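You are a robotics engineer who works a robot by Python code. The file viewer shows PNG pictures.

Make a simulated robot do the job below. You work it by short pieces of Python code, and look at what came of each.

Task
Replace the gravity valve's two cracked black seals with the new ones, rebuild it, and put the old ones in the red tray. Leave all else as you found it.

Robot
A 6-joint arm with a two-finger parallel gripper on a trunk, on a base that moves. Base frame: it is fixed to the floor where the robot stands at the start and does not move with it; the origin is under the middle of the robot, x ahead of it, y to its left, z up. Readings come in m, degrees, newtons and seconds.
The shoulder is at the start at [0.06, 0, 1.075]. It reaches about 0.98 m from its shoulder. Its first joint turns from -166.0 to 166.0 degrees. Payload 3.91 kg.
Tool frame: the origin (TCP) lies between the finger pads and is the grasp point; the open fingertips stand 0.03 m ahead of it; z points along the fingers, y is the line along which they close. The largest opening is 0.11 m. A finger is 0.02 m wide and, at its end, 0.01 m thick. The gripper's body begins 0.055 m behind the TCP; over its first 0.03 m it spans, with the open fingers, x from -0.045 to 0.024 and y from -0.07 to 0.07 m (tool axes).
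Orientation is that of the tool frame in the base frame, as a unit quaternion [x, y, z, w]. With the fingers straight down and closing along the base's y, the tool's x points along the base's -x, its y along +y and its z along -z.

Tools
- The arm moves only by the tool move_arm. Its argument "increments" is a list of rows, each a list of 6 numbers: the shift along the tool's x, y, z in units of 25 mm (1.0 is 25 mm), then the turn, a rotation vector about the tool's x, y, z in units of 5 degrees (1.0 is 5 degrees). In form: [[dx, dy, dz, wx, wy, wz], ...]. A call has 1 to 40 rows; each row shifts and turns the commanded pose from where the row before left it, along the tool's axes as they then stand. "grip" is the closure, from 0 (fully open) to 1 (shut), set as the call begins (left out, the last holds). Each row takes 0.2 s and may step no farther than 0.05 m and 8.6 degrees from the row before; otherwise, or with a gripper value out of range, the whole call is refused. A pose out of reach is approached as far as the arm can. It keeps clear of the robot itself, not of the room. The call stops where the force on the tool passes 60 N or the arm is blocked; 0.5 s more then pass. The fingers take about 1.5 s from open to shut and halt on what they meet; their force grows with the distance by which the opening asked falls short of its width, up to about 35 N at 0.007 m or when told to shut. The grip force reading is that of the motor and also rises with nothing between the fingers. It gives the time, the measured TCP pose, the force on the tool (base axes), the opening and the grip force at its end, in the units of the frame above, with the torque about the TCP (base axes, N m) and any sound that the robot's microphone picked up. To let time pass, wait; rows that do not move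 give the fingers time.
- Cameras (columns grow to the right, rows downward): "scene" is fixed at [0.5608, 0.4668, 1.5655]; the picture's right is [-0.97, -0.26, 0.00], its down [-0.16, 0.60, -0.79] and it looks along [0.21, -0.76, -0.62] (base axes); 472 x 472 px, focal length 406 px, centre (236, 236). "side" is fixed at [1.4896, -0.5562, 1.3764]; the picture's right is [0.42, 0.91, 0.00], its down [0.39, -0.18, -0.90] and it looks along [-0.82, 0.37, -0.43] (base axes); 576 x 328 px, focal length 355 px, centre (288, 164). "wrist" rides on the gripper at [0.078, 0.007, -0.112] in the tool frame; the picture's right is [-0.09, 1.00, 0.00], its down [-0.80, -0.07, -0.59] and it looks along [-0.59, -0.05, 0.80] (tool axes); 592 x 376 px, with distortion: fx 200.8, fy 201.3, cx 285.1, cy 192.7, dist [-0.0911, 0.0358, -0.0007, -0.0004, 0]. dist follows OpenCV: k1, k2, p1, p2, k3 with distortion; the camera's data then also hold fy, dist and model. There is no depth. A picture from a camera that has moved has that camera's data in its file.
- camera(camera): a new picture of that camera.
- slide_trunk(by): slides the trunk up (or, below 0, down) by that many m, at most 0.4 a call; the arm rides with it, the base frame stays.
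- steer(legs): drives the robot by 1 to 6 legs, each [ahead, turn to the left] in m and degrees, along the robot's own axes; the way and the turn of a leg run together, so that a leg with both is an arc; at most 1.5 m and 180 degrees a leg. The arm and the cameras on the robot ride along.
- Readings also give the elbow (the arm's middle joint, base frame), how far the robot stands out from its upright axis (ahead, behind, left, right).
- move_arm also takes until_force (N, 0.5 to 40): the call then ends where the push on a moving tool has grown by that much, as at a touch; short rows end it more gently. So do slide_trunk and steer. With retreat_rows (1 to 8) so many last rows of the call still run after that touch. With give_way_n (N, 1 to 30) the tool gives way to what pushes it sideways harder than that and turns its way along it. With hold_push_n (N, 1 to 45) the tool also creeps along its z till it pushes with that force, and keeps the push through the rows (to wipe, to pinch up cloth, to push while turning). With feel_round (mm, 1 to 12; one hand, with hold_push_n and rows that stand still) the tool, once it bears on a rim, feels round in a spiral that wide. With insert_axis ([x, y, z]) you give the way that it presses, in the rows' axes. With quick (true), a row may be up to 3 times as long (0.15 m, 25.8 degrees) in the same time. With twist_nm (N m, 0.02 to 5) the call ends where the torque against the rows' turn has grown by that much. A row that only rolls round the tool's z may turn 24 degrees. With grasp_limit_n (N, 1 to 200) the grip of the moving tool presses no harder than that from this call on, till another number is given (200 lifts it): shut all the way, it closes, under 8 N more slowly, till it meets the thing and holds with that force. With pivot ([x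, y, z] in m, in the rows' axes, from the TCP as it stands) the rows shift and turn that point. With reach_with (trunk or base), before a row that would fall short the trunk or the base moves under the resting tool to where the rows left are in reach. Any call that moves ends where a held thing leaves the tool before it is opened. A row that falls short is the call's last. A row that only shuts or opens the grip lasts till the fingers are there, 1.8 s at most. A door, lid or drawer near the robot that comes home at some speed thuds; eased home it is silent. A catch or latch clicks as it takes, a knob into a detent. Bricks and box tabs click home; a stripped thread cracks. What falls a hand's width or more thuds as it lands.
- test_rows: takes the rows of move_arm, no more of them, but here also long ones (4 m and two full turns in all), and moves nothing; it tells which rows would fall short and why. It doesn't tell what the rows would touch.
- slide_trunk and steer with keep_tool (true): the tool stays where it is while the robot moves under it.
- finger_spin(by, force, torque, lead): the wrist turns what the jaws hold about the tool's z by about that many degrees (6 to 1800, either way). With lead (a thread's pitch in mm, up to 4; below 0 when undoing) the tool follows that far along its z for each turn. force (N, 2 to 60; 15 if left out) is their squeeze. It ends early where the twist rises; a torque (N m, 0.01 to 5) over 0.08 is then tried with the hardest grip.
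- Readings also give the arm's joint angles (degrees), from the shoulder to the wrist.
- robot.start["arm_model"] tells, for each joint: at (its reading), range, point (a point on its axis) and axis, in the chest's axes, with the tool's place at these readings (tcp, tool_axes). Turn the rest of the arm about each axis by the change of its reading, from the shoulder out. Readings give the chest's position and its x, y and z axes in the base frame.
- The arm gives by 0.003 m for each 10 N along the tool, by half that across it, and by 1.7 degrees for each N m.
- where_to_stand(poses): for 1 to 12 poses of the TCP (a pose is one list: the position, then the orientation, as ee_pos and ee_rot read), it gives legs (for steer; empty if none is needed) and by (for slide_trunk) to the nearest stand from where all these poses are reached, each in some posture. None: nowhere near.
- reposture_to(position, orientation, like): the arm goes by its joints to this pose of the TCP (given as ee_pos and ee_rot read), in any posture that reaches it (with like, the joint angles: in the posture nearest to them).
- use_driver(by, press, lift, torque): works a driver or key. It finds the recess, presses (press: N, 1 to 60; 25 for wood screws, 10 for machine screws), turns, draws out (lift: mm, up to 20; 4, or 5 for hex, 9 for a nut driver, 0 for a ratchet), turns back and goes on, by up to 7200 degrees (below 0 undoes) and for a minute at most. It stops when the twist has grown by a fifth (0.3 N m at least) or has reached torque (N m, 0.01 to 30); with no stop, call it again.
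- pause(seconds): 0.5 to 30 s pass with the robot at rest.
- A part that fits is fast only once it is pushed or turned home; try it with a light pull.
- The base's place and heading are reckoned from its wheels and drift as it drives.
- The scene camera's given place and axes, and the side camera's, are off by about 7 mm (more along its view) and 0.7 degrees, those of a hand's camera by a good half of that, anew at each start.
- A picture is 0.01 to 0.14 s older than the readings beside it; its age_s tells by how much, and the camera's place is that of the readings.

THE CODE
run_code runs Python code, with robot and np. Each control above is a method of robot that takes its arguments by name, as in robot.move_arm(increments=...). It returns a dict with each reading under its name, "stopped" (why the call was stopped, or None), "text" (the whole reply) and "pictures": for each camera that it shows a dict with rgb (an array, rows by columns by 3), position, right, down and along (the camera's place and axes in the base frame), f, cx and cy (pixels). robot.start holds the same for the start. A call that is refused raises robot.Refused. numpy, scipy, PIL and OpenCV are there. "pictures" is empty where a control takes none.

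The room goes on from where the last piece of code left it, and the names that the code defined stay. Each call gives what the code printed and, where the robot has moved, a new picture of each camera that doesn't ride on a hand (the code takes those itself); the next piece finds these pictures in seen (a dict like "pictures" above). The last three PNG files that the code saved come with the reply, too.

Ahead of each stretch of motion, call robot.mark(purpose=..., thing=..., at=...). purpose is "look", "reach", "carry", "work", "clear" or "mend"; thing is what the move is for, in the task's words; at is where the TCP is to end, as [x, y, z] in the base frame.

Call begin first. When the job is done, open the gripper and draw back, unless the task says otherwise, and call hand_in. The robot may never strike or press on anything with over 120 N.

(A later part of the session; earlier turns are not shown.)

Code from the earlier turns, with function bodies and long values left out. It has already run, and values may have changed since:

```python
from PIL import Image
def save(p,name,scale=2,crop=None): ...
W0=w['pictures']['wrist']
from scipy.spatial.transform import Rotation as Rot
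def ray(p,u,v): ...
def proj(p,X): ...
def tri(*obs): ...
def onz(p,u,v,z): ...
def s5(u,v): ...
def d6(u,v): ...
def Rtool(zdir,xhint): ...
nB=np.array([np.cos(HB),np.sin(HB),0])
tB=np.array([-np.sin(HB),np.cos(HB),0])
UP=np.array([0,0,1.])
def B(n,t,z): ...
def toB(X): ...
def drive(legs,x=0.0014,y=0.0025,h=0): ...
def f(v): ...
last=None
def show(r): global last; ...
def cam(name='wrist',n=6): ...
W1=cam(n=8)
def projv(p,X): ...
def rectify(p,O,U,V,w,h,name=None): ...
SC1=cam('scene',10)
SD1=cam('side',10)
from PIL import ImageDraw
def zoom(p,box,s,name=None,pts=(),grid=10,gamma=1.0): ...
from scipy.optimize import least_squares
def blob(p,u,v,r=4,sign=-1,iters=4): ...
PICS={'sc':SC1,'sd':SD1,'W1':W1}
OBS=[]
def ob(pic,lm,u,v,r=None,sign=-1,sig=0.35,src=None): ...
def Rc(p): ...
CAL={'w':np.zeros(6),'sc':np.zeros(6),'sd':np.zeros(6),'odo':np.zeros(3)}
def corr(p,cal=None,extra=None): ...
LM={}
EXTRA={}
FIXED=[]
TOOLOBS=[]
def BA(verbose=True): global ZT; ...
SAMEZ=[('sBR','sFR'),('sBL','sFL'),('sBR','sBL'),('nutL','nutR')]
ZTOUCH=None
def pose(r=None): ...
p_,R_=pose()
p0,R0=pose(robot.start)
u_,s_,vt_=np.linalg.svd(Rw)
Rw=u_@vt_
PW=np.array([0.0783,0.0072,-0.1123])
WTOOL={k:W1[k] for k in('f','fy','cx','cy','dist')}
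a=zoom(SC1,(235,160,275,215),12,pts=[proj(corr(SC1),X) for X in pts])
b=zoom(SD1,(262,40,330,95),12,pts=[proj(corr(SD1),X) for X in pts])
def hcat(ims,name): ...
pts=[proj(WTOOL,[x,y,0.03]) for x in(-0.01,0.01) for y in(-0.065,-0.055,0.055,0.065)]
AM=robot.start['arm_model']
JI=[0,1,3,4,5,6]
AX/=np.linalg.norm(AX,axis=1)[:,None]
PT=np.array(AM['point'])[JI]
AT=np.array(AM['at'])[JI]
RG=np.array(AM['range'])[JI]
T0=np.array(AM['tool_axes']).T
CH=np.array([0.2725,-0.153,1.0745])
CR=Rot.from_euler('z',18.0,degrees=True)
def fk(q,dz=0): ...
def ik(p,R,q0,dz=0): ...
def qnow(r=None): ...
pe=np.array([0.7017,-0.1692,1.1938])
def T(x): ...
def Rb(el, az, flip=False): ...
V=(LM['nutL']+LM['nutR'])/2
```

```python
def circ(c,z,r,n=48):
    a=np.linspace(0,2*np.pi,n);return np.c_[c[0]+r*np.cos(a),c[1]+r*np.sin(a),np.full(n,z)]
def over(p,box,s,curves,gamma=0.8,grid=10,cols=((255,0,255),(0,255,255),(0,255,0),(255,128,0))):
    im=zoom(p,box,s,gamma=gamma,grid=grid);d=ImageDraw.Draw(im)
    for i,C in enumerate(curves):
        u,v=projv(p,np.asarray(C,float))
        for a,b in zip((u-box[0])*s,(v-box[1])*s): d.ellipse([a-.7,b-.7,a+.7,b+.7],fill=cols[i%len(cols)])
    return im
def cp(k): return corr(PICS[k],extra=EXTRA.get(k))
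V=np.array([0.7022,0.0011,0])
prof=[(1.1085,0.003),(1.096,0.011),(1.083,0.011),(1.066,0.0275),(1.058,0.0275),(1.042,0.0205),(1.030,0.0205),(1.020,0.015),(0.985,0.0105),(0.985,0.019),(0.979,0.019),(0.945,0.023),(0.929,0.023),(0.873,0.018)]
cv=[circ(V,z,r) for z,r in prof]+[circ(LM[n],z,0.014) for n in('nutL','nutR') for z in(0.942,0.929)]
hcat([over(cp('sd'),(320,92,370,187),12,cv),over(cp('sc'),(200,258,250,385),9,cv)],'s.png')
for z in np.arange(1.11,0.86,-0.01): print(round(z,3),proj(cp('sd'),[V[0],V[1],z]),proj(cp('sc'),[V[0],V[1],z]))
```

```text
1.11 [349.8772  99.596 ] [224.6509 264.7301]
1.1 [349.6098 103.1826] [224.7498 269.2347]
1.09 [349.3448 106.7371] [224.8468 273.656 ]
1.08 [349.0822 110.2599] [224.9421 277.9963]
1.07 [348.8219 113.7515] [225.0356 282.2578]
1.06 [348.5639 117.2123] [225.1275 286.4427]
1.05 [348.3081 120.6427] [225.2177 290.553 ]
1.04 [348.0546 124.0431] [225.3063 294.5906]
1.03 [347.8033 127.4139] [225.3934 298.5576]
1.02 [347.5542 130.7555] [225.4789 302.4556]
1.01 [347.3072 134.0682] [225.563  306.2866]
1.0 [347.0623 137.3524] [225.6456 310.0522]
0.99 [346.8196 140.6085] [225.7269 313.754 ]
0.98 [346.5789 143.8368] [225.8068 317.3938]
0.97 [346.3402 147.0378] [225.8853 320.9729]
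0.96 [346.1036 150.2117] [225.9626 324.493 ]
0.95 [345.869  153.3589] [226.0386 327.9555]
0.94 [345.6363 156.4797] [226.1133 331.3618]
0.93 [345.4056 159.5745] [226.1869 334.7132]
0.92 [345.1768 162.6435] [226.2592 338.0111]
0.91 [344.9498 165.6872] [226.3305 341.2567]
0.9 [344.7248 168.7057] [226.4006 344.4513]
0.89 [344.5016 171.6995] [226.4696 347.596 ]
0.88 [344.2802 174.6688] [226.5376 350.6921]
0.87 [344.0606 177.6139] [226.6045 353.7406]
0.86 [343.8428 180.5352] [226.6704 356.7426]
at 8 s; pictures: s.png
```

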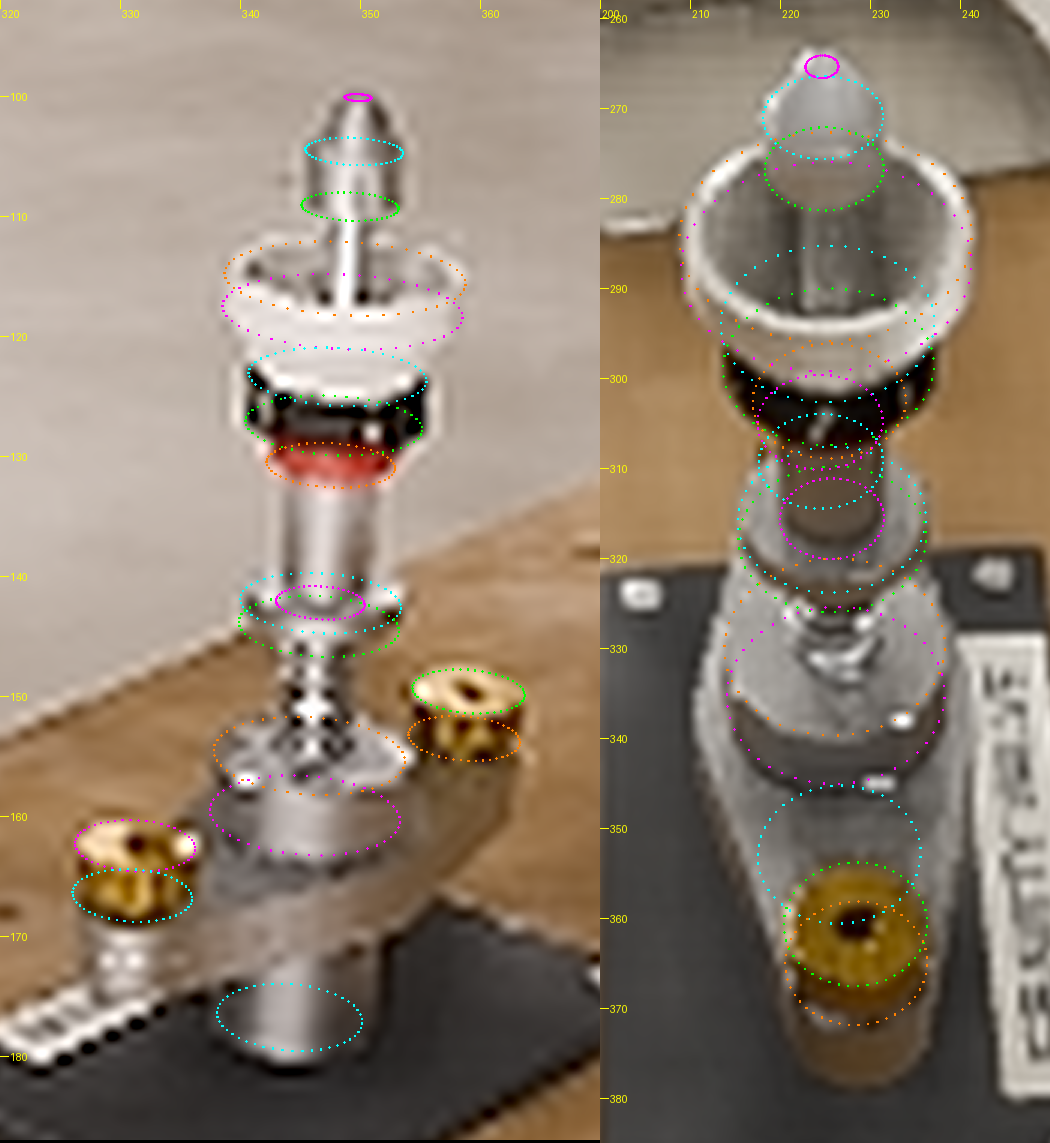

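```python
CMD=[pe.copy(),Rot.from_euler('z',17.9,degrees=True)*Rot.from_quat([0,1,0,0])]
LOG=[]
def G(op): return float(np.clip(1-op/0.11,0,1))
def plan(wps,start=None,v=0.04,w=7.5,blend=0.03,ease=1.5):
    # wps: (p,R) or (p,R,v) ; corners are rounded; returns the poses of the rows
    P=[(np.array((start or CMD)[0],float),(start or CMD)[1],v)]+[(np.array(x[0],float),x[1],x[2] if len(x)>2 else v) for x in wps]
    def mix(a,b,s): return a[0]+(b[0]-a[0])*s, Rot.from_rotvec((b[1]*a[1].inv()).as_rotvec()*s)*a[1]
    fr=[]
    for i in range(len(P)-1):
        L=np.linalg.norm(P[i+1][0]-P[i][0]);fr.append(min(0.45,blend/max(L,1e-6)))
    D=[(P[0][0],P[0][1],P[1][2])]
    for i in range(len(P)-1):
        s0=fr[i] if i>0 else 0;s1=1-fr[i] if i<len(P)-2 else 1
        for s in np.linspace(s0,s1,30)[1:]: D.append(mix(P[i],P[i+1],s)+(P[i+1][2],))
        if i<len(P)-2:
            a=mix(P[i],P[i+1],s1);c=mix(P[i+1],P[i+2],fr[i+1])
            for s in np.linspace(0,1,15)[1:]: D.append(mix(mix(a,P[i+1],s),mix(P[i+1],c,s),s)+(P[i+1][2]*(1-s)+P[i+2][2]*s,))
    c=np.r_[0,np.cumsum([max(np.linalg.norm(D[i+1][0]-D[i][0])/D[i+1][2],np.degrees((D[i+1][1]*D[i][1].inv()).magnitude())/w,1e-9) for i in range(len(D)-1)])]
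    n=max(1,int(np.ceil(c[-1]+ease))) if c[-1]>0.3 else 1
    wt=np.minimum(1,np.minimum(np.arange(n)+1,n-np.arange(n))/(ease+1)) if ease else np.ones(n)
    while c[-1]*wt.max()/wt.sum()>1.03:
        n+=1;wt=np.minimum(1,np.minimum(np.arange(n)+1,n-np.arange(n))/(ease+1)) if ease else np.ones(n)
    out=[]
    for s in np.cumsum(wt)/wt.sum()*c[-1]:
        i=min(max(np.searchsorted(c,s)-1,0),len(D)-2);out.append(mix(D[i],D[i+1],min(1,(s-c[i])/(c[i+1]-c[i]))))
    return out
def torows(poses,start=None):
    p,R=start or CMD;rows=[]
    for q,Q in poses:
        rows.append([float(x) for x in np.r_[R.inv().apply(q-p)/0.025,np.degrees((R.inv()*Q).as_rotvec())/5]]);p,R=q,Q
    return rows
def err(r):
    p,R=pose(r);e=(p-CMD[0])*1000;a=np.degrees((R*CMD[1].inv()).as_rotvec());f=fk(qnow(r),r['chest position'][2]-CH[2])[0]
    LOG.append((CMD[0].copy(),e,a));print('   cmd B',toB(CMD[0]),'read-cmd B mm',np.round(toB(e),1),'deg',np.round(toB(a),2),'fk-cmd',np.round(toB(f-CMD[0])*1000,1),'trunk',r['trunk travel left (down, up)'],'F B',np.round(toB(np.array(r['wrist_force'])),1))
def go(wps,grip=None,still=0,test=False,v=0.04,w=7.5,blend=0.03,ease=1.5,pre=0,**kw):
    ps=plan(wps,v=v,w=w,blend=blend,ease=ease) if wps else []
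    rows=[[0.]*6]*pre+torows(ps)+[[0.]*6]*still
    if test: print(len(rows),robot.test_rows(increments=rows[:40])['text']);return
    assert len(rows)<=40,len(rows)
    if grip is not None: kw['grip']=grip
    r=show(robot.move_arm(increments=rows,**kw))
    if ps: CMD[:]=[ps[-1][0].copy(),ps[-1][1]]
    err(r)
    if r['stopped']: print('   !! STOPPED: CMD reset to reading');CMD[0]=pose(r)[0]
    return r
def mark(purpose,thing,at): robot.mark(purpose=purpose,thing=thing,at=[round(float(a),4) for a in at])
def snap(k,n=6):
    PICS[k]=cam('wrist',n);PICS[k]['cmd']=(CMD[0].copy(),CMD[1]);PICS[k]['read']=pose();return PICS[k]
def at(xy,z): return np.array([xy[0],xy[1],z])
DN=Rb(90,0)
mark('reach','valve tip',at(V,1.114))
go([(at(V,1.185),DN),(at(V,1.155),DN)],grip=G(0.05))
snap('W2');zoom(PICS['W2'],(150,40,450,240),4.5,'w.png',grid=20,gamma=0.8)
```

```text
{'stopped': None, 'time_s': 9.3, 'ee_pos': [0.702, 0.0008, 1.1551], 'ee_rot': [-0.164, 0.986, 0.0, -0.001], 'wrist_force': [0.2, 0.8, 0.5], 'torque': [0.03, -0.01, 0.01], 'opening': 0.0498, 'grip_force': 0.2, 'joint angles': [-1.9, 0.7, 0.0, 113.1, 0.0, 66.3, 1.1]}
  >> ["joints allow a turn about the tool's z of: [170.0, -170.0]"]
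   cmd B [ 0.6655 -0.2241  1.155 ] read-cmd B mm [-0.3 -0.2  0.1] deg [0.02 0.11 0.19] fk-cmd [-0.4 -0.6 -0.2] trunk [-0.5, 0.11] F B [0.4 0.7 0.5]
at 9 s; pictures: scene, side, w.png
```

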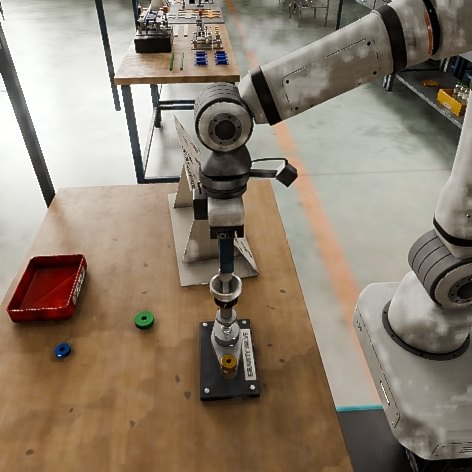

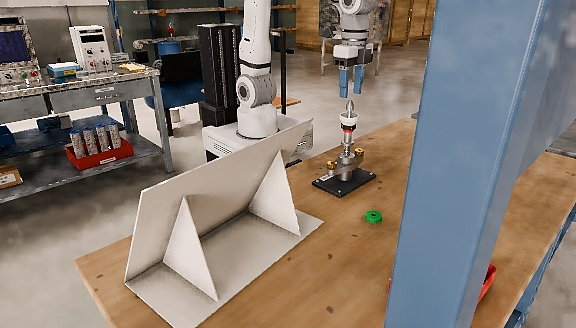

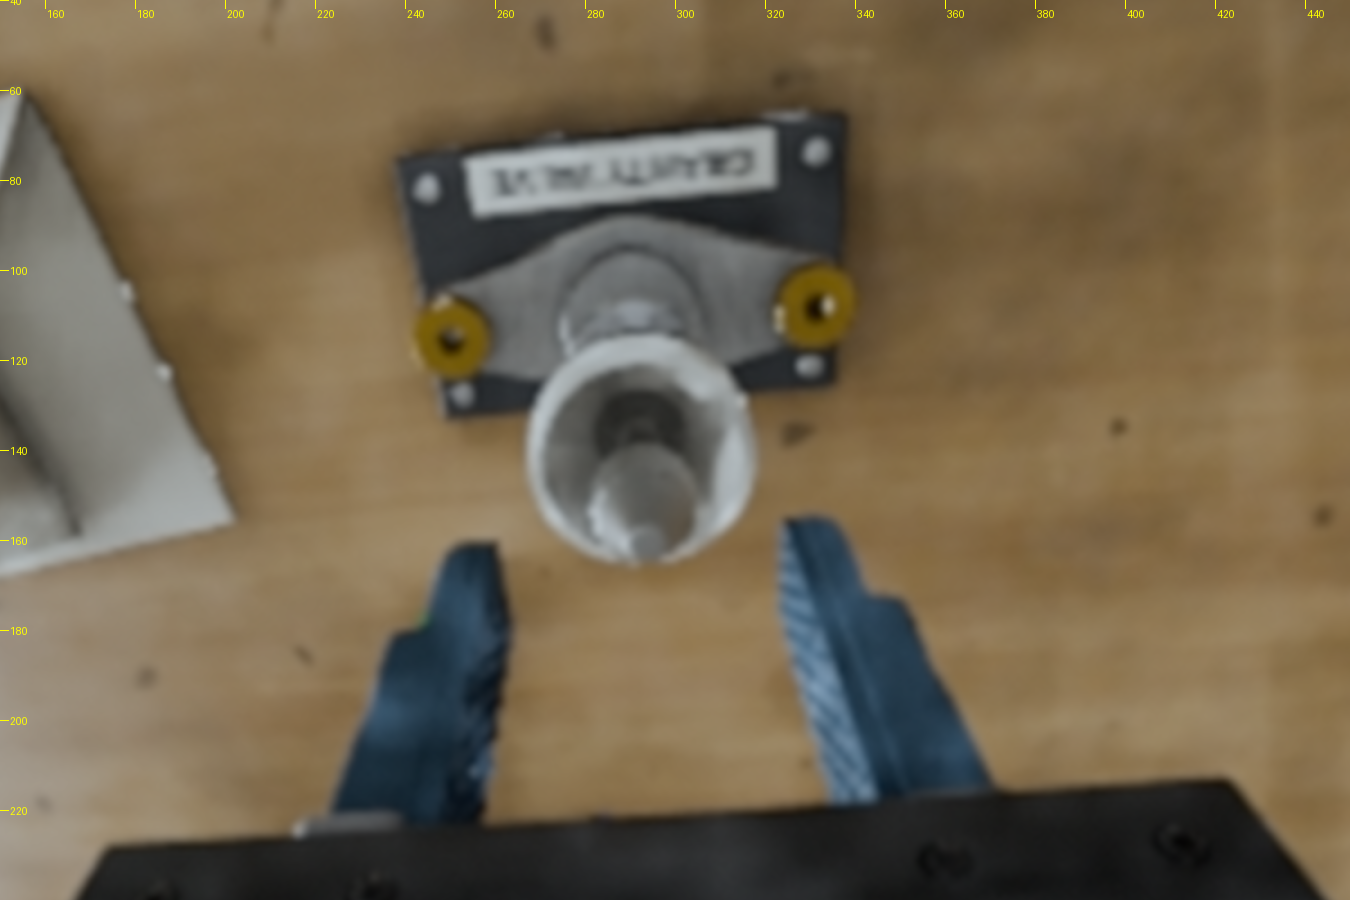

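```python
def settle(p,wc=0.5):
    # steadier camera pose: blend of the commanded pose, the pose reading and the camera's own
    if 'raw' not in p: p['raw']={k:p[k] for k in('position','right','down','along')}
    Rcam=Rot.from_matrix(Rc(p['raw'])@Rw.T);pc=p['raw']['position']-Rcam.apply(PW)
    ws=[wc,(1-wc)/2,(1-wc)/2]
    pos=ws[0]*p['cmd'][0]+ws[1]*p['read'][0]+ws[2]*pc;R=Rot.concatenate([p['cmd'][1],p['read'][1],Rcam]).mean(weights=ws)
    M=R.as_matrix()@Rw;p.update(position=pos+R.apply(PW),right=M[:,0],down=M[:,1],along=M[:,2],tool=(pos,R))
    print('   cam-cmd mm',np.round(toB(pc-p['cmd'][0])*1000,1),np.round(toB(np.degrees((Rcam*p['cmd'][1].inv()).as_rotvec())),2))
PICS['W1']['cmd']=(pe,Rot.from_euler('z',17.9,degrees=True)*Rot.from_quat([0,1,0,0]));PICS['W1']['read']=(p_,R_);settle(PICS['W1']);settle(PICS['W2'])
SIZE={'k1':0.009,'k3':0.007,'k4':0.007,'k6':0.010,'k7':0.010,'k8':0.009,'k9':0.010,'k10':0.009,'k11':0.007,'k12':0.012,'k13':0.007,'k14':0.010,'k15':0.004,'sBR':0.0055,'sFR':0.0055,'sBL':0.0055,'sFL':0.0055}
def auto(k,names=None,tol=2.5,show_=True):
    p=corr(PICS[k]);got=[]
    for n in names or SIZE:
        d=(LM[n]-p['position'])@p['along']
        if d<0.05: continue
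        x=(LM[n]-p['position']);
        if np.hypot(x@p['right'],x@p['down'])/d>1.7: continue
        u,v=proj(p,LM[n]);r=max(2.5,SIZE[n]*p['f']/d)
        if not(8<u<584 and 8<v<212): continue
        b=blob(PICS[k],u,v,r,-1 if n[0]=='k' else 1)
        if b and np.hypot(b[0]-u,b[1]-v)<tol and (10<b[2]<60 or n[0]=='s'):
            ob(k,n,b[0],b[1],sig=0.35 if n[0]=='k' else 0.6);got.append((n,round(b[0]-u,1),round(b[1]-v,1),int(b[2])))
    print(k,got)
auto('W2')
ob('W2','nutL',331.3,108,sig=0.5);ob('W2','nutR',250.3,115,sig=0.5);ob('W2','signB',202.3,155.8,sig=0.8);ob('W2','tiptop',293.7,160.7,sig=0.7)
BA()
V=np.r_[(LM['nutL']+LM['nutR']+LM['tiptop'])[:2]/3,0];print(V,toB(V))
cv=[circ(V,z,r) for z,r in [(1.1085,0.0035),(1.096,0.011),(1.083,0.011),(1.066,0.0275),(0.945,0.023),(0.929,0.023)]]+[circ(LM[n],0.942,0.014) for n in('nutL','nutR')]
over(cp('W2'),(230,70,350,190),9,cv).save('w.png')
```

```text
cam-cmd mm [-1.3 -0.1 -0. ] [ 0.1  -0.13  0.08]
   cam-cmd mm [ 0.3 -1.4  0.3] [-0.1   0.04  0.15]
W2 [('k1', np.float64(0.8), np.float64(1.7), 39), ('k3', np.float64(0.3), np.float64(1.1), 28), ('k4', np.float64(0.5), np.float64(1.1), 33), ('k7', np.float64(0.2), np.float64(0.6), 29), ('k9', np.float64(0.2), np.float64(0.0), 26), ('k10', np.float64(-0.0), np.float64(0.1), 23), ('k13', np.float64(-0.2), np.float64(0.8), 18), ('sBR', np.float64(0.2), np.float64(0.1), 69), ('sFR', np.float64(0.5), np.float64(0.4), 104), ('sBL', np.float64(0.0), np.float64(0.7), 90), ('sFL', np.float64(0.4), np.float64(1.2), 97)]
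cost 12.3 n 221 ZT 0.8569 0.002
{'w': [-5.9, -0.8, -4.9, 1.1, -3.1, -3.0], 'sc': [1.4, 4.3, 7.9, -6.1, 8.7, 5.2], 'sd': [1.4, 2.3, -1.0, -2.2, 1.1, 4.8], 'odo': [1.4, 10.1, -5.3]} sd w [0.7 0.6 0.8 3.3 3.2 3.2]
blue [1.032  0.0705 0.865 ] B [ 1.0001 -0.2641  0.865 ] sd [337.3 289.7 500. ]
green [ 0.9018 -0.0424  0.8695] B [ 0.8406 -0.3293  0.8695] sd [1.8 1.4 2.2]
nutL [0.6815 0.0638 0.9409] B [ 0.666  -0.158   0.9409] sd [1.1 1.2 1.7]
nutR [ 0.7232 -0.0593  0.9409] B [ 0.666  -0.288   0.9409] sd [1.1 1.  1.8]
sBL [0.7179 0.088  0.8711] B [ 0.7083 -0.1468  0.8711] sd [1.4 1.4 2. ]
sBR [ 0.7676 -0.0577  0.8711] B [ 0.7086 -0.3008  0.8711] sd [1.3 1.1 2. ]
sFL [0.6376 0.061  0.8711] B [ 0.6235 -0.1467  0.8711] sd [1.2 1.3 2. ]
sFR [ 0.6876 -0.0844  0.8711] B [ 0.6243 -0.3004  0.8711] sd [1.1 1.  2. ]
signB [ 0.8619 -0.1618  0.8597] B [ 0.7645 -0.4296  0.8597] sd [2.  1.6 2.5]
tiptop [0.7036 0.0023 1.1084] B [ 0.6672 -0.2234  1.1084] sd [0.9 0.8 1.4]
sc {}
sd {}
W1 {'tiptop': (1.1, 0.3)}
W2 {}
fixed [[0.1, -0.6], [-0.1, 0.0], [0.1, 0.1], [-0.2, -0.3]]
tool [[-0.2, 0.3], [-0.0, -0.6], [0.1, 0.0], [0.3, 0.1]]
[0.7027 0.0023 0.    ] [ 0.6664 -0.2231  0.    ]
at 9 s; pictures: w.png
```

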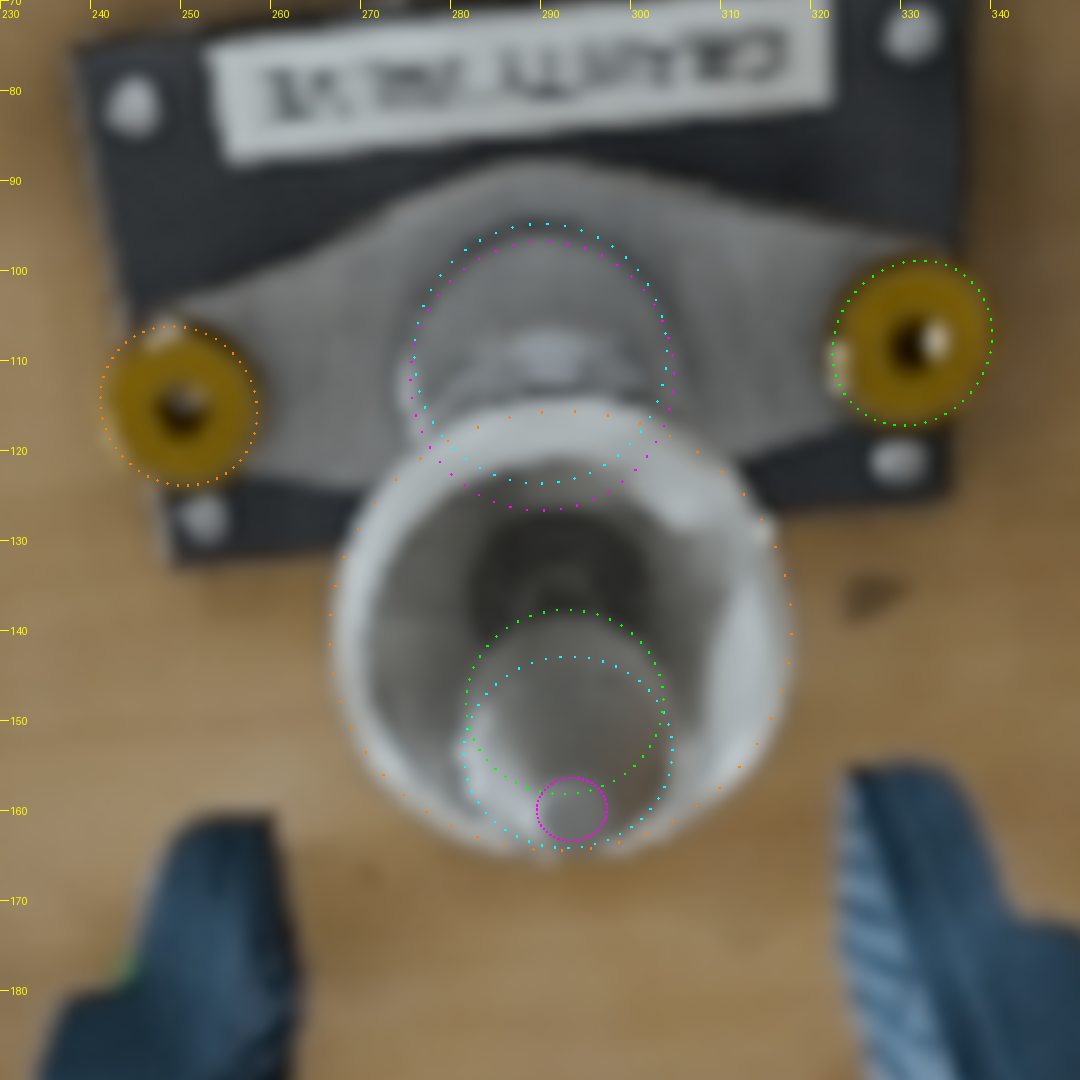

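```python
go([(at(V,1.116),DN)],grip=G(0.034),v=0.02)
go([],grip=1.0,still=4,grasp_limit_n=20)
snap('W3');settle(PICS['W3'])
mark('work','valve tip (light pull)',at(V,1.119))
go([(at(V,1.119),DN)],v=0.001,still=2,until_force=6,ease=0)
snap('W3b')
hcat([zoom(PICS[k],(250,110,335,215),7,gamma=0.8) for k in('W3','W3b')],'w.png')
```

```text
{'stopped': None, 'time_s': 10.5, 'ee_pos': [0.7026, 0.0012, 1.1167], 'ee_rot': [-0.164, 0.986, 0.0, -0.001], 'wrist_force': [1.1, -0.2, -0.1], 'torque': [-0.02, 0.02, -0.01], 'opening': 0.0335, 'grip_force': 0.1, 'joint angles': [-2.0, 2.7, 0.0, 117.0, 0.0, 60.3, 1.2]}
  >> ["joints allow a turn about the tool's z of: [170.0, -170.0]"]
   cmd B [ 0.6664 -0.2231  1.116 ] read-cmd B mm [-0.5 -1.   0.7] deg [0.02 0.11 0.19] fk-cmd [-0.7 -0.8  1.3] trunk [-0.5, 0.11] F B [ 1.  -0.5 -0.1]
{'stopped': None, 'time_s': 12.3, 'ee_pos': [0.7026, 0.0015, 1.1164], 'ee_rot': [-0.164, 0.986, 0.0, -0.001], 'wrist_force': [-0.4, -0.5, 1.3], 'torque': [0.0, -0.05, -0.01], 'opening': 0.0209, 'grip_force': 20.5, 'joint angles': [-2.1, 2.8, 0.0, 117.0, 0.0, 60.3, 1.2]}
  >> ['mean force: [-0.36, 0.18, 0.2]', "joints allow a turn about the tool's z of: [170.0, -170.0]"]
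   cmd B [ 0.6664 -0.2231  1.116 ] read-cmd B mm [-0.4 -0.7  0.4] deg [0.02 0.11 0.19] fk-cmd [-0.6 -0.2  0.5] trunk [-0.5, 0.11] F B [-0.5 -0.3  1.3]
   cam-cmd mm [-2.  -1.2  0.7] [-0.08  0.08  0.22]
{'stopped': "stopped in row 4: the force on the tool changed by as much as was asked; the commanded pose now lies on the row's line, as far along as the tool got", 'time_s': 13.7, 'ee_pos': [0.7027, 0.0015, 1.1164], 'ee_rot': [-0.164, 0.986, 0.0, -0.001], 'wrist_force': [-0.8, -0.3, 0.9], 'torque': [0.0, 0.03, -0.02], 'opening': 0.0209, 'grip_force': 20.5, 'joint angles': [-2.1, 2.8, 0.0, 117.0, 0.0, 60.3, 1.2]}
  >> ["joints allow a turn about the tool's z of: [170.0, -170.0]", "stopped in row 4: the force on the tool changed by as much as was asked; the commanded pose now lies on the row's line, as far along as the tool got"]
   cmd B [ 0.6664 -0.2231  1.119 ] read-cmd B mm [-0.3 -0.7 -2.6] deg [0.02 0.11 0.19] fk-cmd [-0.6 -0.2 -2.4] trunk [-0.5, 0.11] F B [-0.9 -0.   0.9]
   !! STOPPED: CMD reset to reading
at 14 s; pictures: scene, side, w.png
```

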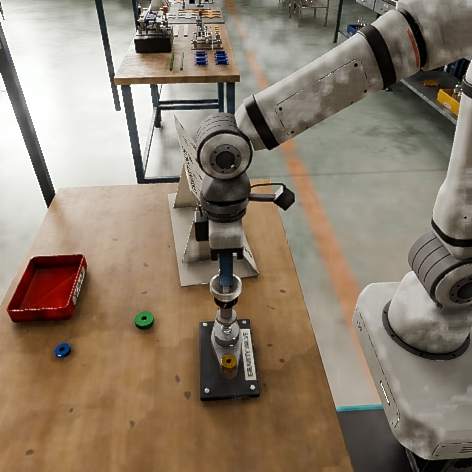

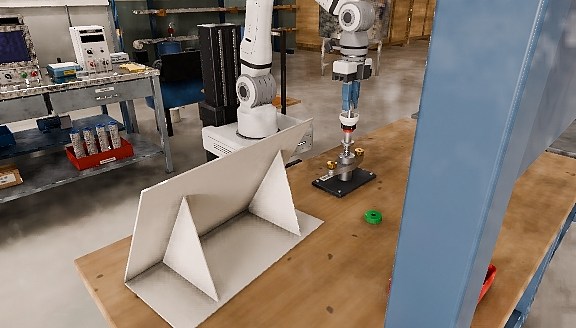

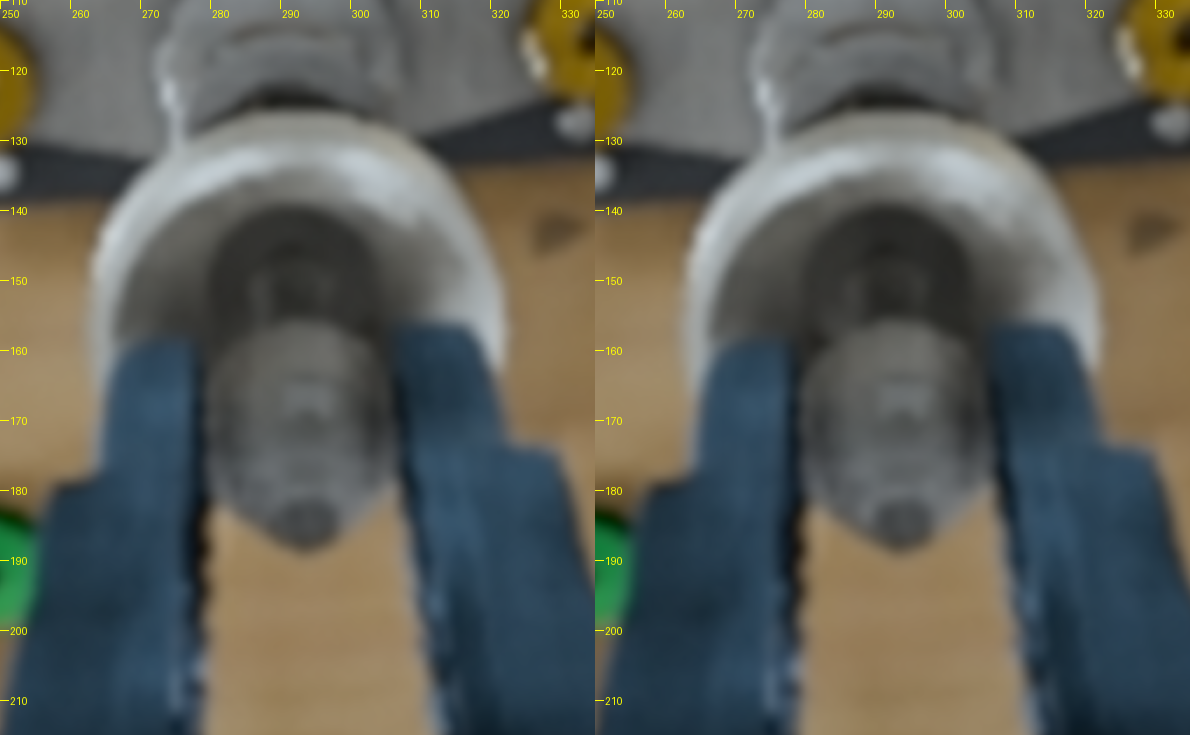

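```python
CMD[0]=at(V,1.116)
def roll(deg,dz=0,step=20,still=0,pre=0,**kw):
    # turn about the tool's z by deg (+ = clockwise from above) while going dz along the tool's z
    n=int(np.ceil(abs(deg)/step))+1;wt=np.ones(n);wt[0]=wt[-1]=0.5;wt/=wt.sum()
    rows=[[0.]*6]*pre+[[0,0,float(dz*a/0.025),0,0,float(deg*a/5)] for a in wt]+[[0.]*6]*still
    r=show(robot.move_arm(increments=rows,**kw))
    if r['stopped']:
        got=np.degrees((CMD[1].inv()*pose(r)[1]).as_rotvec()[2])
        if got*deg<0 and abs(got)>20: got+=360*np.sign(deg)
        print('   !! turned only',got);dz*=got/deg;deg=got
    CMD[0]=CMD[0]+CMD[1].apply([0,0,dz]);CMD[1]=CMD[1]*Rot.from_euler('z',deg,degrees=True);err(r);return r
mark('work','valve tip (unscrew)',at(V,1.117))
roll(-160,0,still=3,grip=1.0,grasp_limit_n=30,twist_nm=1.0)
snap('W4');settle(PICS['W4']);zoom(PICS['W4'],(120,0,480,240),4,'w.png',grid=20,gamma=0.8)
```

```text
{'stopped': None, 'time_s': 16.1, 'ee_pos': [0.7037, 0.0031, 1.1177], 'ee_rot': [1.0, -0.009, 0.002, -0.001], 'wrist_force': [4.2, 1.2, 0.4], 'torque': [0.01, -0.01, 0.0], 'opening': 0.0201, 'grip_force': 23.7, 'joint angles': [-2.1, 2.7, 0.0, 117.0, 0.0, 60.1, -158.9]}
  >> ['mean force: [4.94, 0.92, 0.38]', "joints allow a turn about the tool's z of: [330.0, -10.0]"]
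   cmd B [ 0.6664 -0.2231  1.116 ] read-cmd B mm [1.2 0.5 1.7] deg [ 0.03 -0.25  0.27] fk-cmd [-0.  -0.2  1.2] trunk [-0.5, 0.11] F B [ 4.4 -0.2  0.4]
   cam-cmd mm [ 0.  -0.   0.2] [ 0.12 -0.16  0.31]
at 16 s; pictures: scene, side, w.png
```

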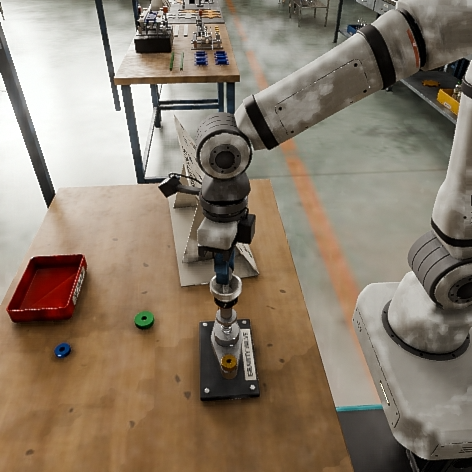

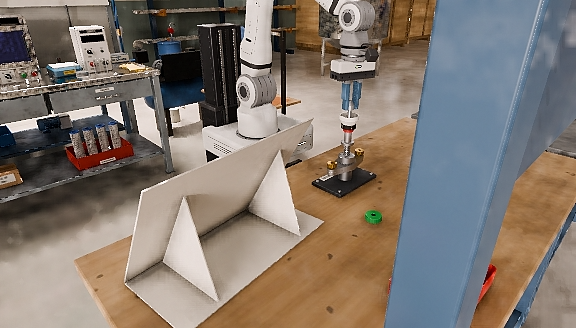

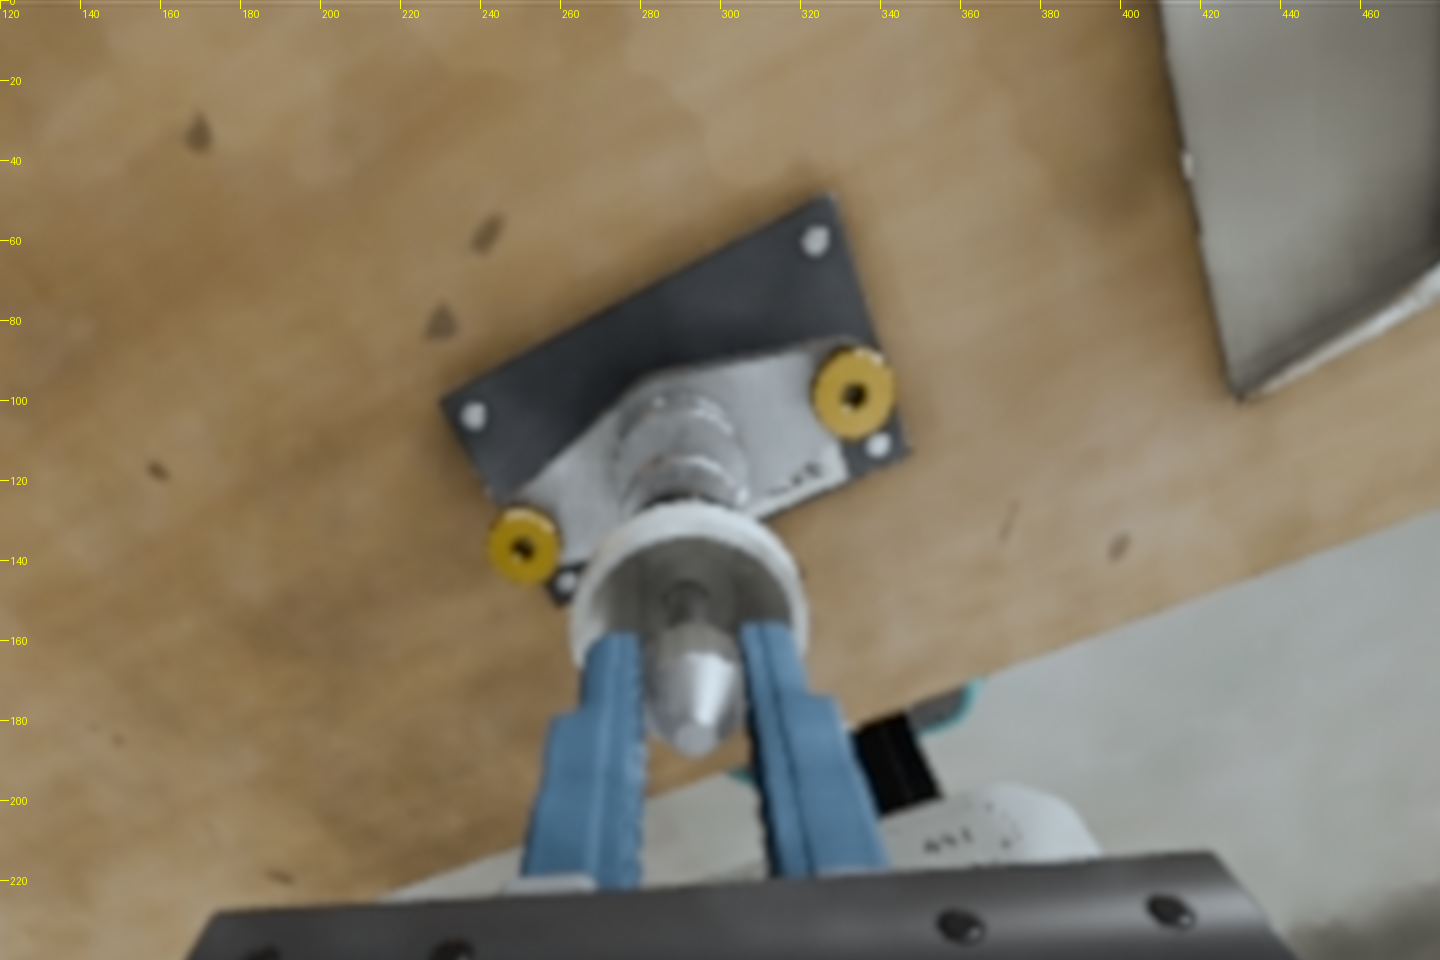

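```python
auto('W3');auto('W4')
ob('W4','nutL',250.8,137,3,-1,0.5);ob('W4','nutR',333.5,98.7,3,-1,0.5)
BA(False)
V2=np.r_[(LM['nutL']+LM['nutR']+LM['tiptop'])[:2]/3,0];print(V2,toB(V2))
for k in('W1','W2','W3','W4'): print(k,np.round(toB(EXTRA[k][:3])*1000,2),np.round(toB(cp(k)['position'])*1000,1))
SD2=cam('sd' and 'side',12);SC2=cam('scene',12)
hcat([zoom(SD1,(335,90,365,135),16),zoom(SD2,(335,90,365,135),16)],'s.png')
hcat([zoom(PICS[k],(260,120,325,200),9,gamma=0.8) for k in('W3','W4')],'w.png')
for P in(SD1,SD2): print(np.round(P['rgb'][104:114,346:354].mean(2)).astype(int))
```

```text
W3 [('k1', np.float64(-0.2), np.float64(0.2), 39), ('k3', np.float64(-0.3), np.float64(0.3), 30), ('k4', np.float64(-0.3), np.float64(0.6), 37), ('k7', np.float64(-0.1), np.float64(-0.4), 27), ('k8', np.float64(0.1), np.float64(-0.1), 31), ('k9', np.float64(-0.1), np.float64(0.2), 27), ('k10', np.float64(-0.0), np.float64(0.0), 25), ('k11', np.float64(0.5), np.float64(-0.3), 10), ('sBR', np.float64(0.1), np.float64(0.2), 101), ('sFR', np.float64(-0.2), np.float64(0.6), 109), ('sBL', np.float64(-0.3), np.float64(-0.1), 71), ('sFL', np.float64(0.0), np.float64(0.4), 100)]
W4 [('k1', np.float64(0.2), np.float64(0.7), 35), ('k3', np.float64(1.8), np.float64(0.1), 20), ('k6', np.float64(0.4), np.float64(0.7), 38), ('k7', np.float64(0.2), np.float64(0.2), 33), ('k8', np.float64(0.7), np.float64(1.1), 42), ('sBR', np.float64(0.1), np.float64(0.7), 107), ('sFR', np.float64(0.1), np.float64(0.5), 123), ('sBL', np.float64(0.1), np.float64(0.3), 107), ('sFL', np.float64(0.6), np.float64(0.0), 74)]
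cost 21.4 n 279 ZT 0.8572 0.0016
{'w': [-5.7, -0.7, -5.1, 1.7, -4.2, -2.9], 'sc': [1.2, 4.7, 9.3, -5.1, 9.1, 4.2], 'sd': [1.4, 2.3, 0.1, -2.1, 0.6, 5.2], 'odo': [1.2, 11.0, -6.1]} sd w [0.6 0.5 0.7 2.  2.3 2.7]
blue [1.0313 0.0699 0.865 ] B [ 0.9993 -0.2644  0.865 ] sd [336.8 290.5 500. ]
green [ 0.9014 -0.0429  0.8697] B [ 0.8401 -0.3296  0.8697] sd [1.2 1.1 1.9]
nutL [0.6814 0.0636 0.941 ] B [ 0.6659 -0.1582  0.941 ] sd [0.6 0.7 1.4]
nutR [ 0.7232 -0.0597  0.941 ] B [ 0.6659 -0.2884  0.941 ] sd [0.6 0.6 1.4]
sBL [0.7177 0.0876 0.8714] B [ 0.7079 -0.1471  0.8714] sd [0.7 0.8 1.6]
sBR [ 0.7672 -0.0579  0.8714] B [ 0.7082 -0.3008  0.8714] sd [0.7 0.6 1.6]
sFL [0.6376 0.0606 0.8714] B [ 0.6234 -0.147   0.8714] sd [0.7 0.7 1.6]
sFR [ 0.6875 -0.0846  0.8714] B [ 0.6241 -0.3006  0.8714] sd [0.6 0.6 1.6]
signB [ 0.8615 -0.1622  0.8601] B [ 0.764  -0.4298  0.8601] sd [1.5 1.4 2.2]
tiptop [0.7036 0.0022 1.1083] B [ 0.6671 -0.2235  1.1083] sd [0.8 0.7 1.3]
[0.7027 0.002  0.    ] [ 0.6663 -0.2234  0.    ]
W1 [0.08 0.04 0.08] [ 527.9 -382.4 1309.7]
W2 [-0.02 -0.15  0.01] [ 583.2 -222.9 1271.1]
W3 [-0.12  0.07  0.11] [ 583.4 -221.9 1232.4]
W4 [ 0.03 -0.01 -0.06] [ 743.3 -252.8 1232.5]
[[106 126 134 215 184 113  80  71]
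 [ 87 164 172 202 174 120  84  78]
 [ 85 128 195 227 195 171  90  91]
 [ 88 132 199 221 153 187  83  86]
 [ 91 127 214 221 140 189  90  84]
 [ 87 121 223 220 127 172  86  75]
 [171 166 186 244 153 156 143 170]
 [167 177 112 255 113  99 151 142]
 [198 127 136 255 102 164 202 168]
 [155 147 155 255 102 111 124 137]]
[[149 109  74 205 166 125 111  85]
 [142 107  72 200 161 131 109 112]
 [139 106  76 236 229 139 143 120]
 [138  99 129 224 227 132 139 113]
 [135  90 140 226 223 135 136 108]
 [124  81 148 232 214 140 121  84]
 [173 174  72 235 195 135 165 183]
 [211 231  97 255 107 120 182 173]
 [201 118 120 255  93  97 195 186]
 [158 138 146 255  90 106 121 129]]
at 16 s; pictures: s.png, w.png
```

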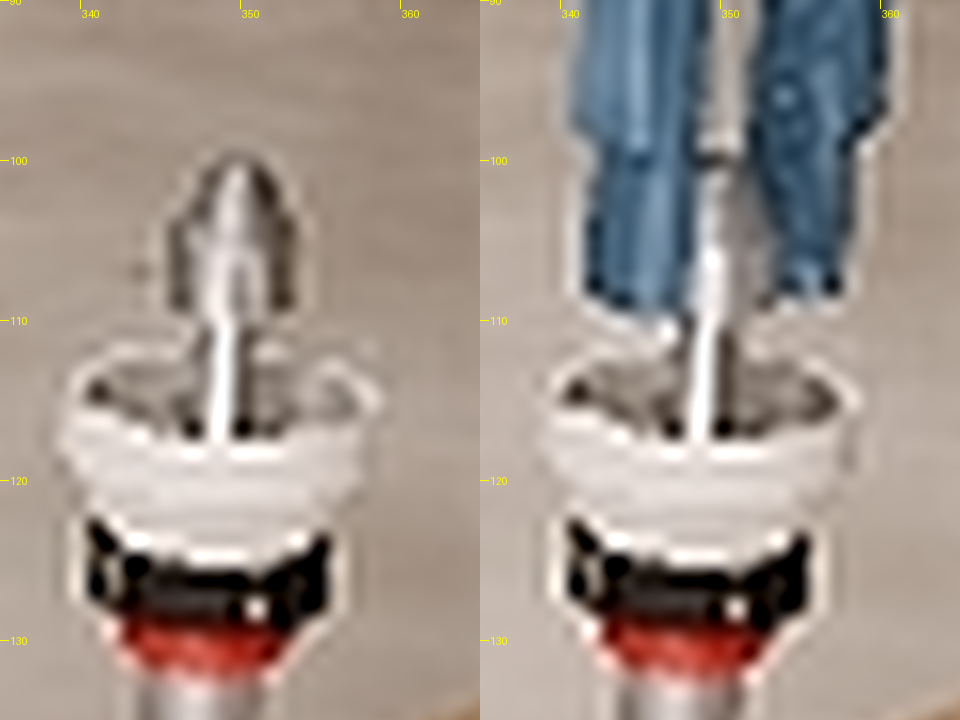

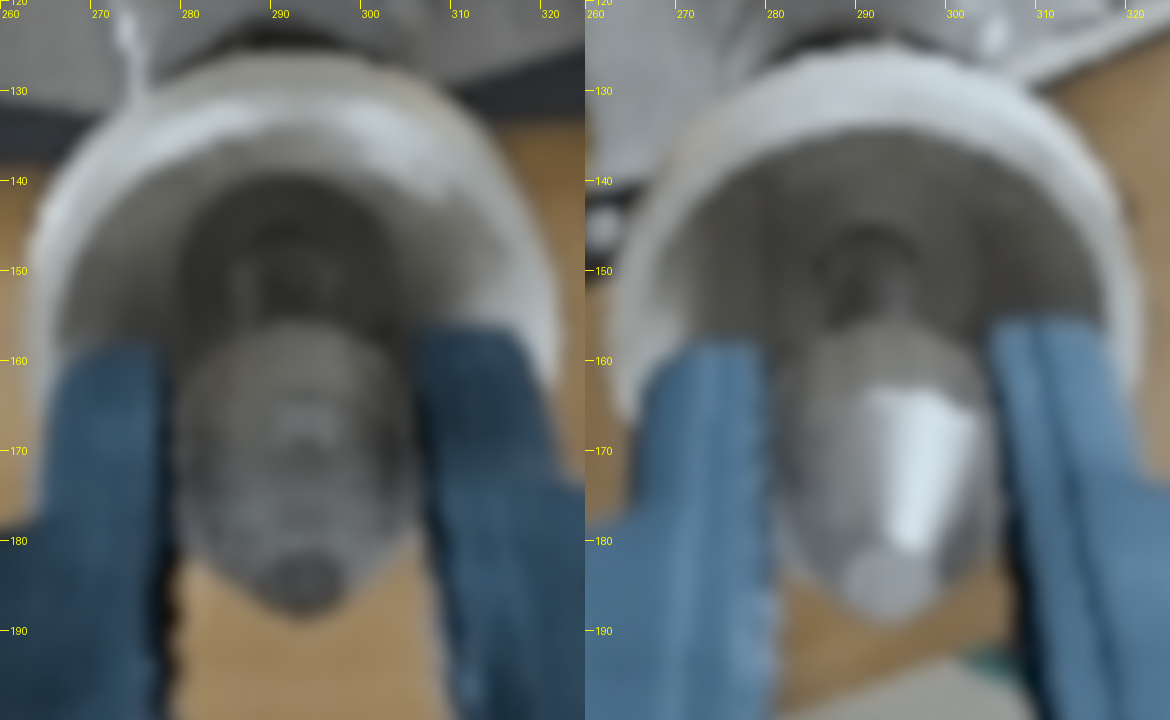

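```python
V=at(B(0.6669,-0.2232,0),0)
mark('work','valve tip (pull off)',at(V,1.146))
r=go([(at(V,1.121),CMD[1])],v=0.001,still=0,until_force=7,ease=0)
if r['stopped']:
    CMD[0]=at(V,1.1162)
    r=go([(at(V,1.128),CMD[1])],v=0.0015,still=2,until_force=20,ease=0)
snap('W5');SD2=cam('side',8)
hcat([zoom(PICS['W5'],(260,120,325,200),9,gamma=0.8),zoom(SD2,(335,85,365,130),16)],'w.png')
```

```text
{'stopped': "stopped in row 5: the force on the tool changed by as much as was asked; the commanded pose now lies on the row's line, as far along as the tool got", 'time_s': 17.6, 'ee_pos': [0.7037, 0.0031, 1.1177], 'ee_rot': [1.0, -0.006, 0.003, 0.0], 'wrist_force': [2.6, 0.1, 0.8], 'torque': [0.0, 0.01, 0.02], 'opening': 0.0201, 'grip_force': 23.3, 'joint angles': [-2.1, 2.7, 0.0, 117.0, 0.0, 60.1, -159.2]}
  >> ["joints allow a turn about the tool's z of: [330.0, -10.0]", "stopped in row 5: the force on the tool changed by as much as was asked; the commanded pose now lies on the row's line, as far along as the tool got"]
   cmd B [ 0.6669 -0.2232  1.121 ] read-cmd B mm [ 0.6  0.5 -3.3] deg [-0.11 -0.32  0.61] fk-cmd [-0.6 -0.2 -3.7] trunk [-0.5, 0.11] F B [ 2.5 -0.7  0.8]
   !! STOPPED: CMD reset to reading
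{'stopped': "stopped in row 8: the force on the tool changed by as much as was asked; the commanded pose now lies on the row's line, as far along as the tool got", 'time_s': 19.6, 'ee_pos': [0.7036, 0.0031, 1.1179], 'ee_rot': [1.0, -0.007, 0.002, 0.0], 'wrist_force': [4.9, 1.4, 0.6], 'torque': [0.01, -0.06, 0.03], 'opening': 0.0201, 'grip_force': 24.1, 'joint angles': [-2.1, 2.6, 0.0, 117.1, -0.1, 59.9, -159.0]}
  >> ["joints allow a turn about the tool's z of: [330.0, -10.0]", "stopped in row 8: the force on the tool changed by as much as was asked; the commanded pose now lies on the row's line, as far along as the tool got"]
   cmd B [ 0.6669 -0.2232  1.128 ] read-cmd B mm [  0.6   0.6 -10.1] deg [-0.08 -0.22  0.5 ] fk-cmd [ -0.6  -0.5 -10.4] trunk [-0.5, 0.11] F B [ 5.1 -0.2  0.6]
   !! STOPPED: CMD reset to reading
at 20 s; pictures: scene, side, w.png
```

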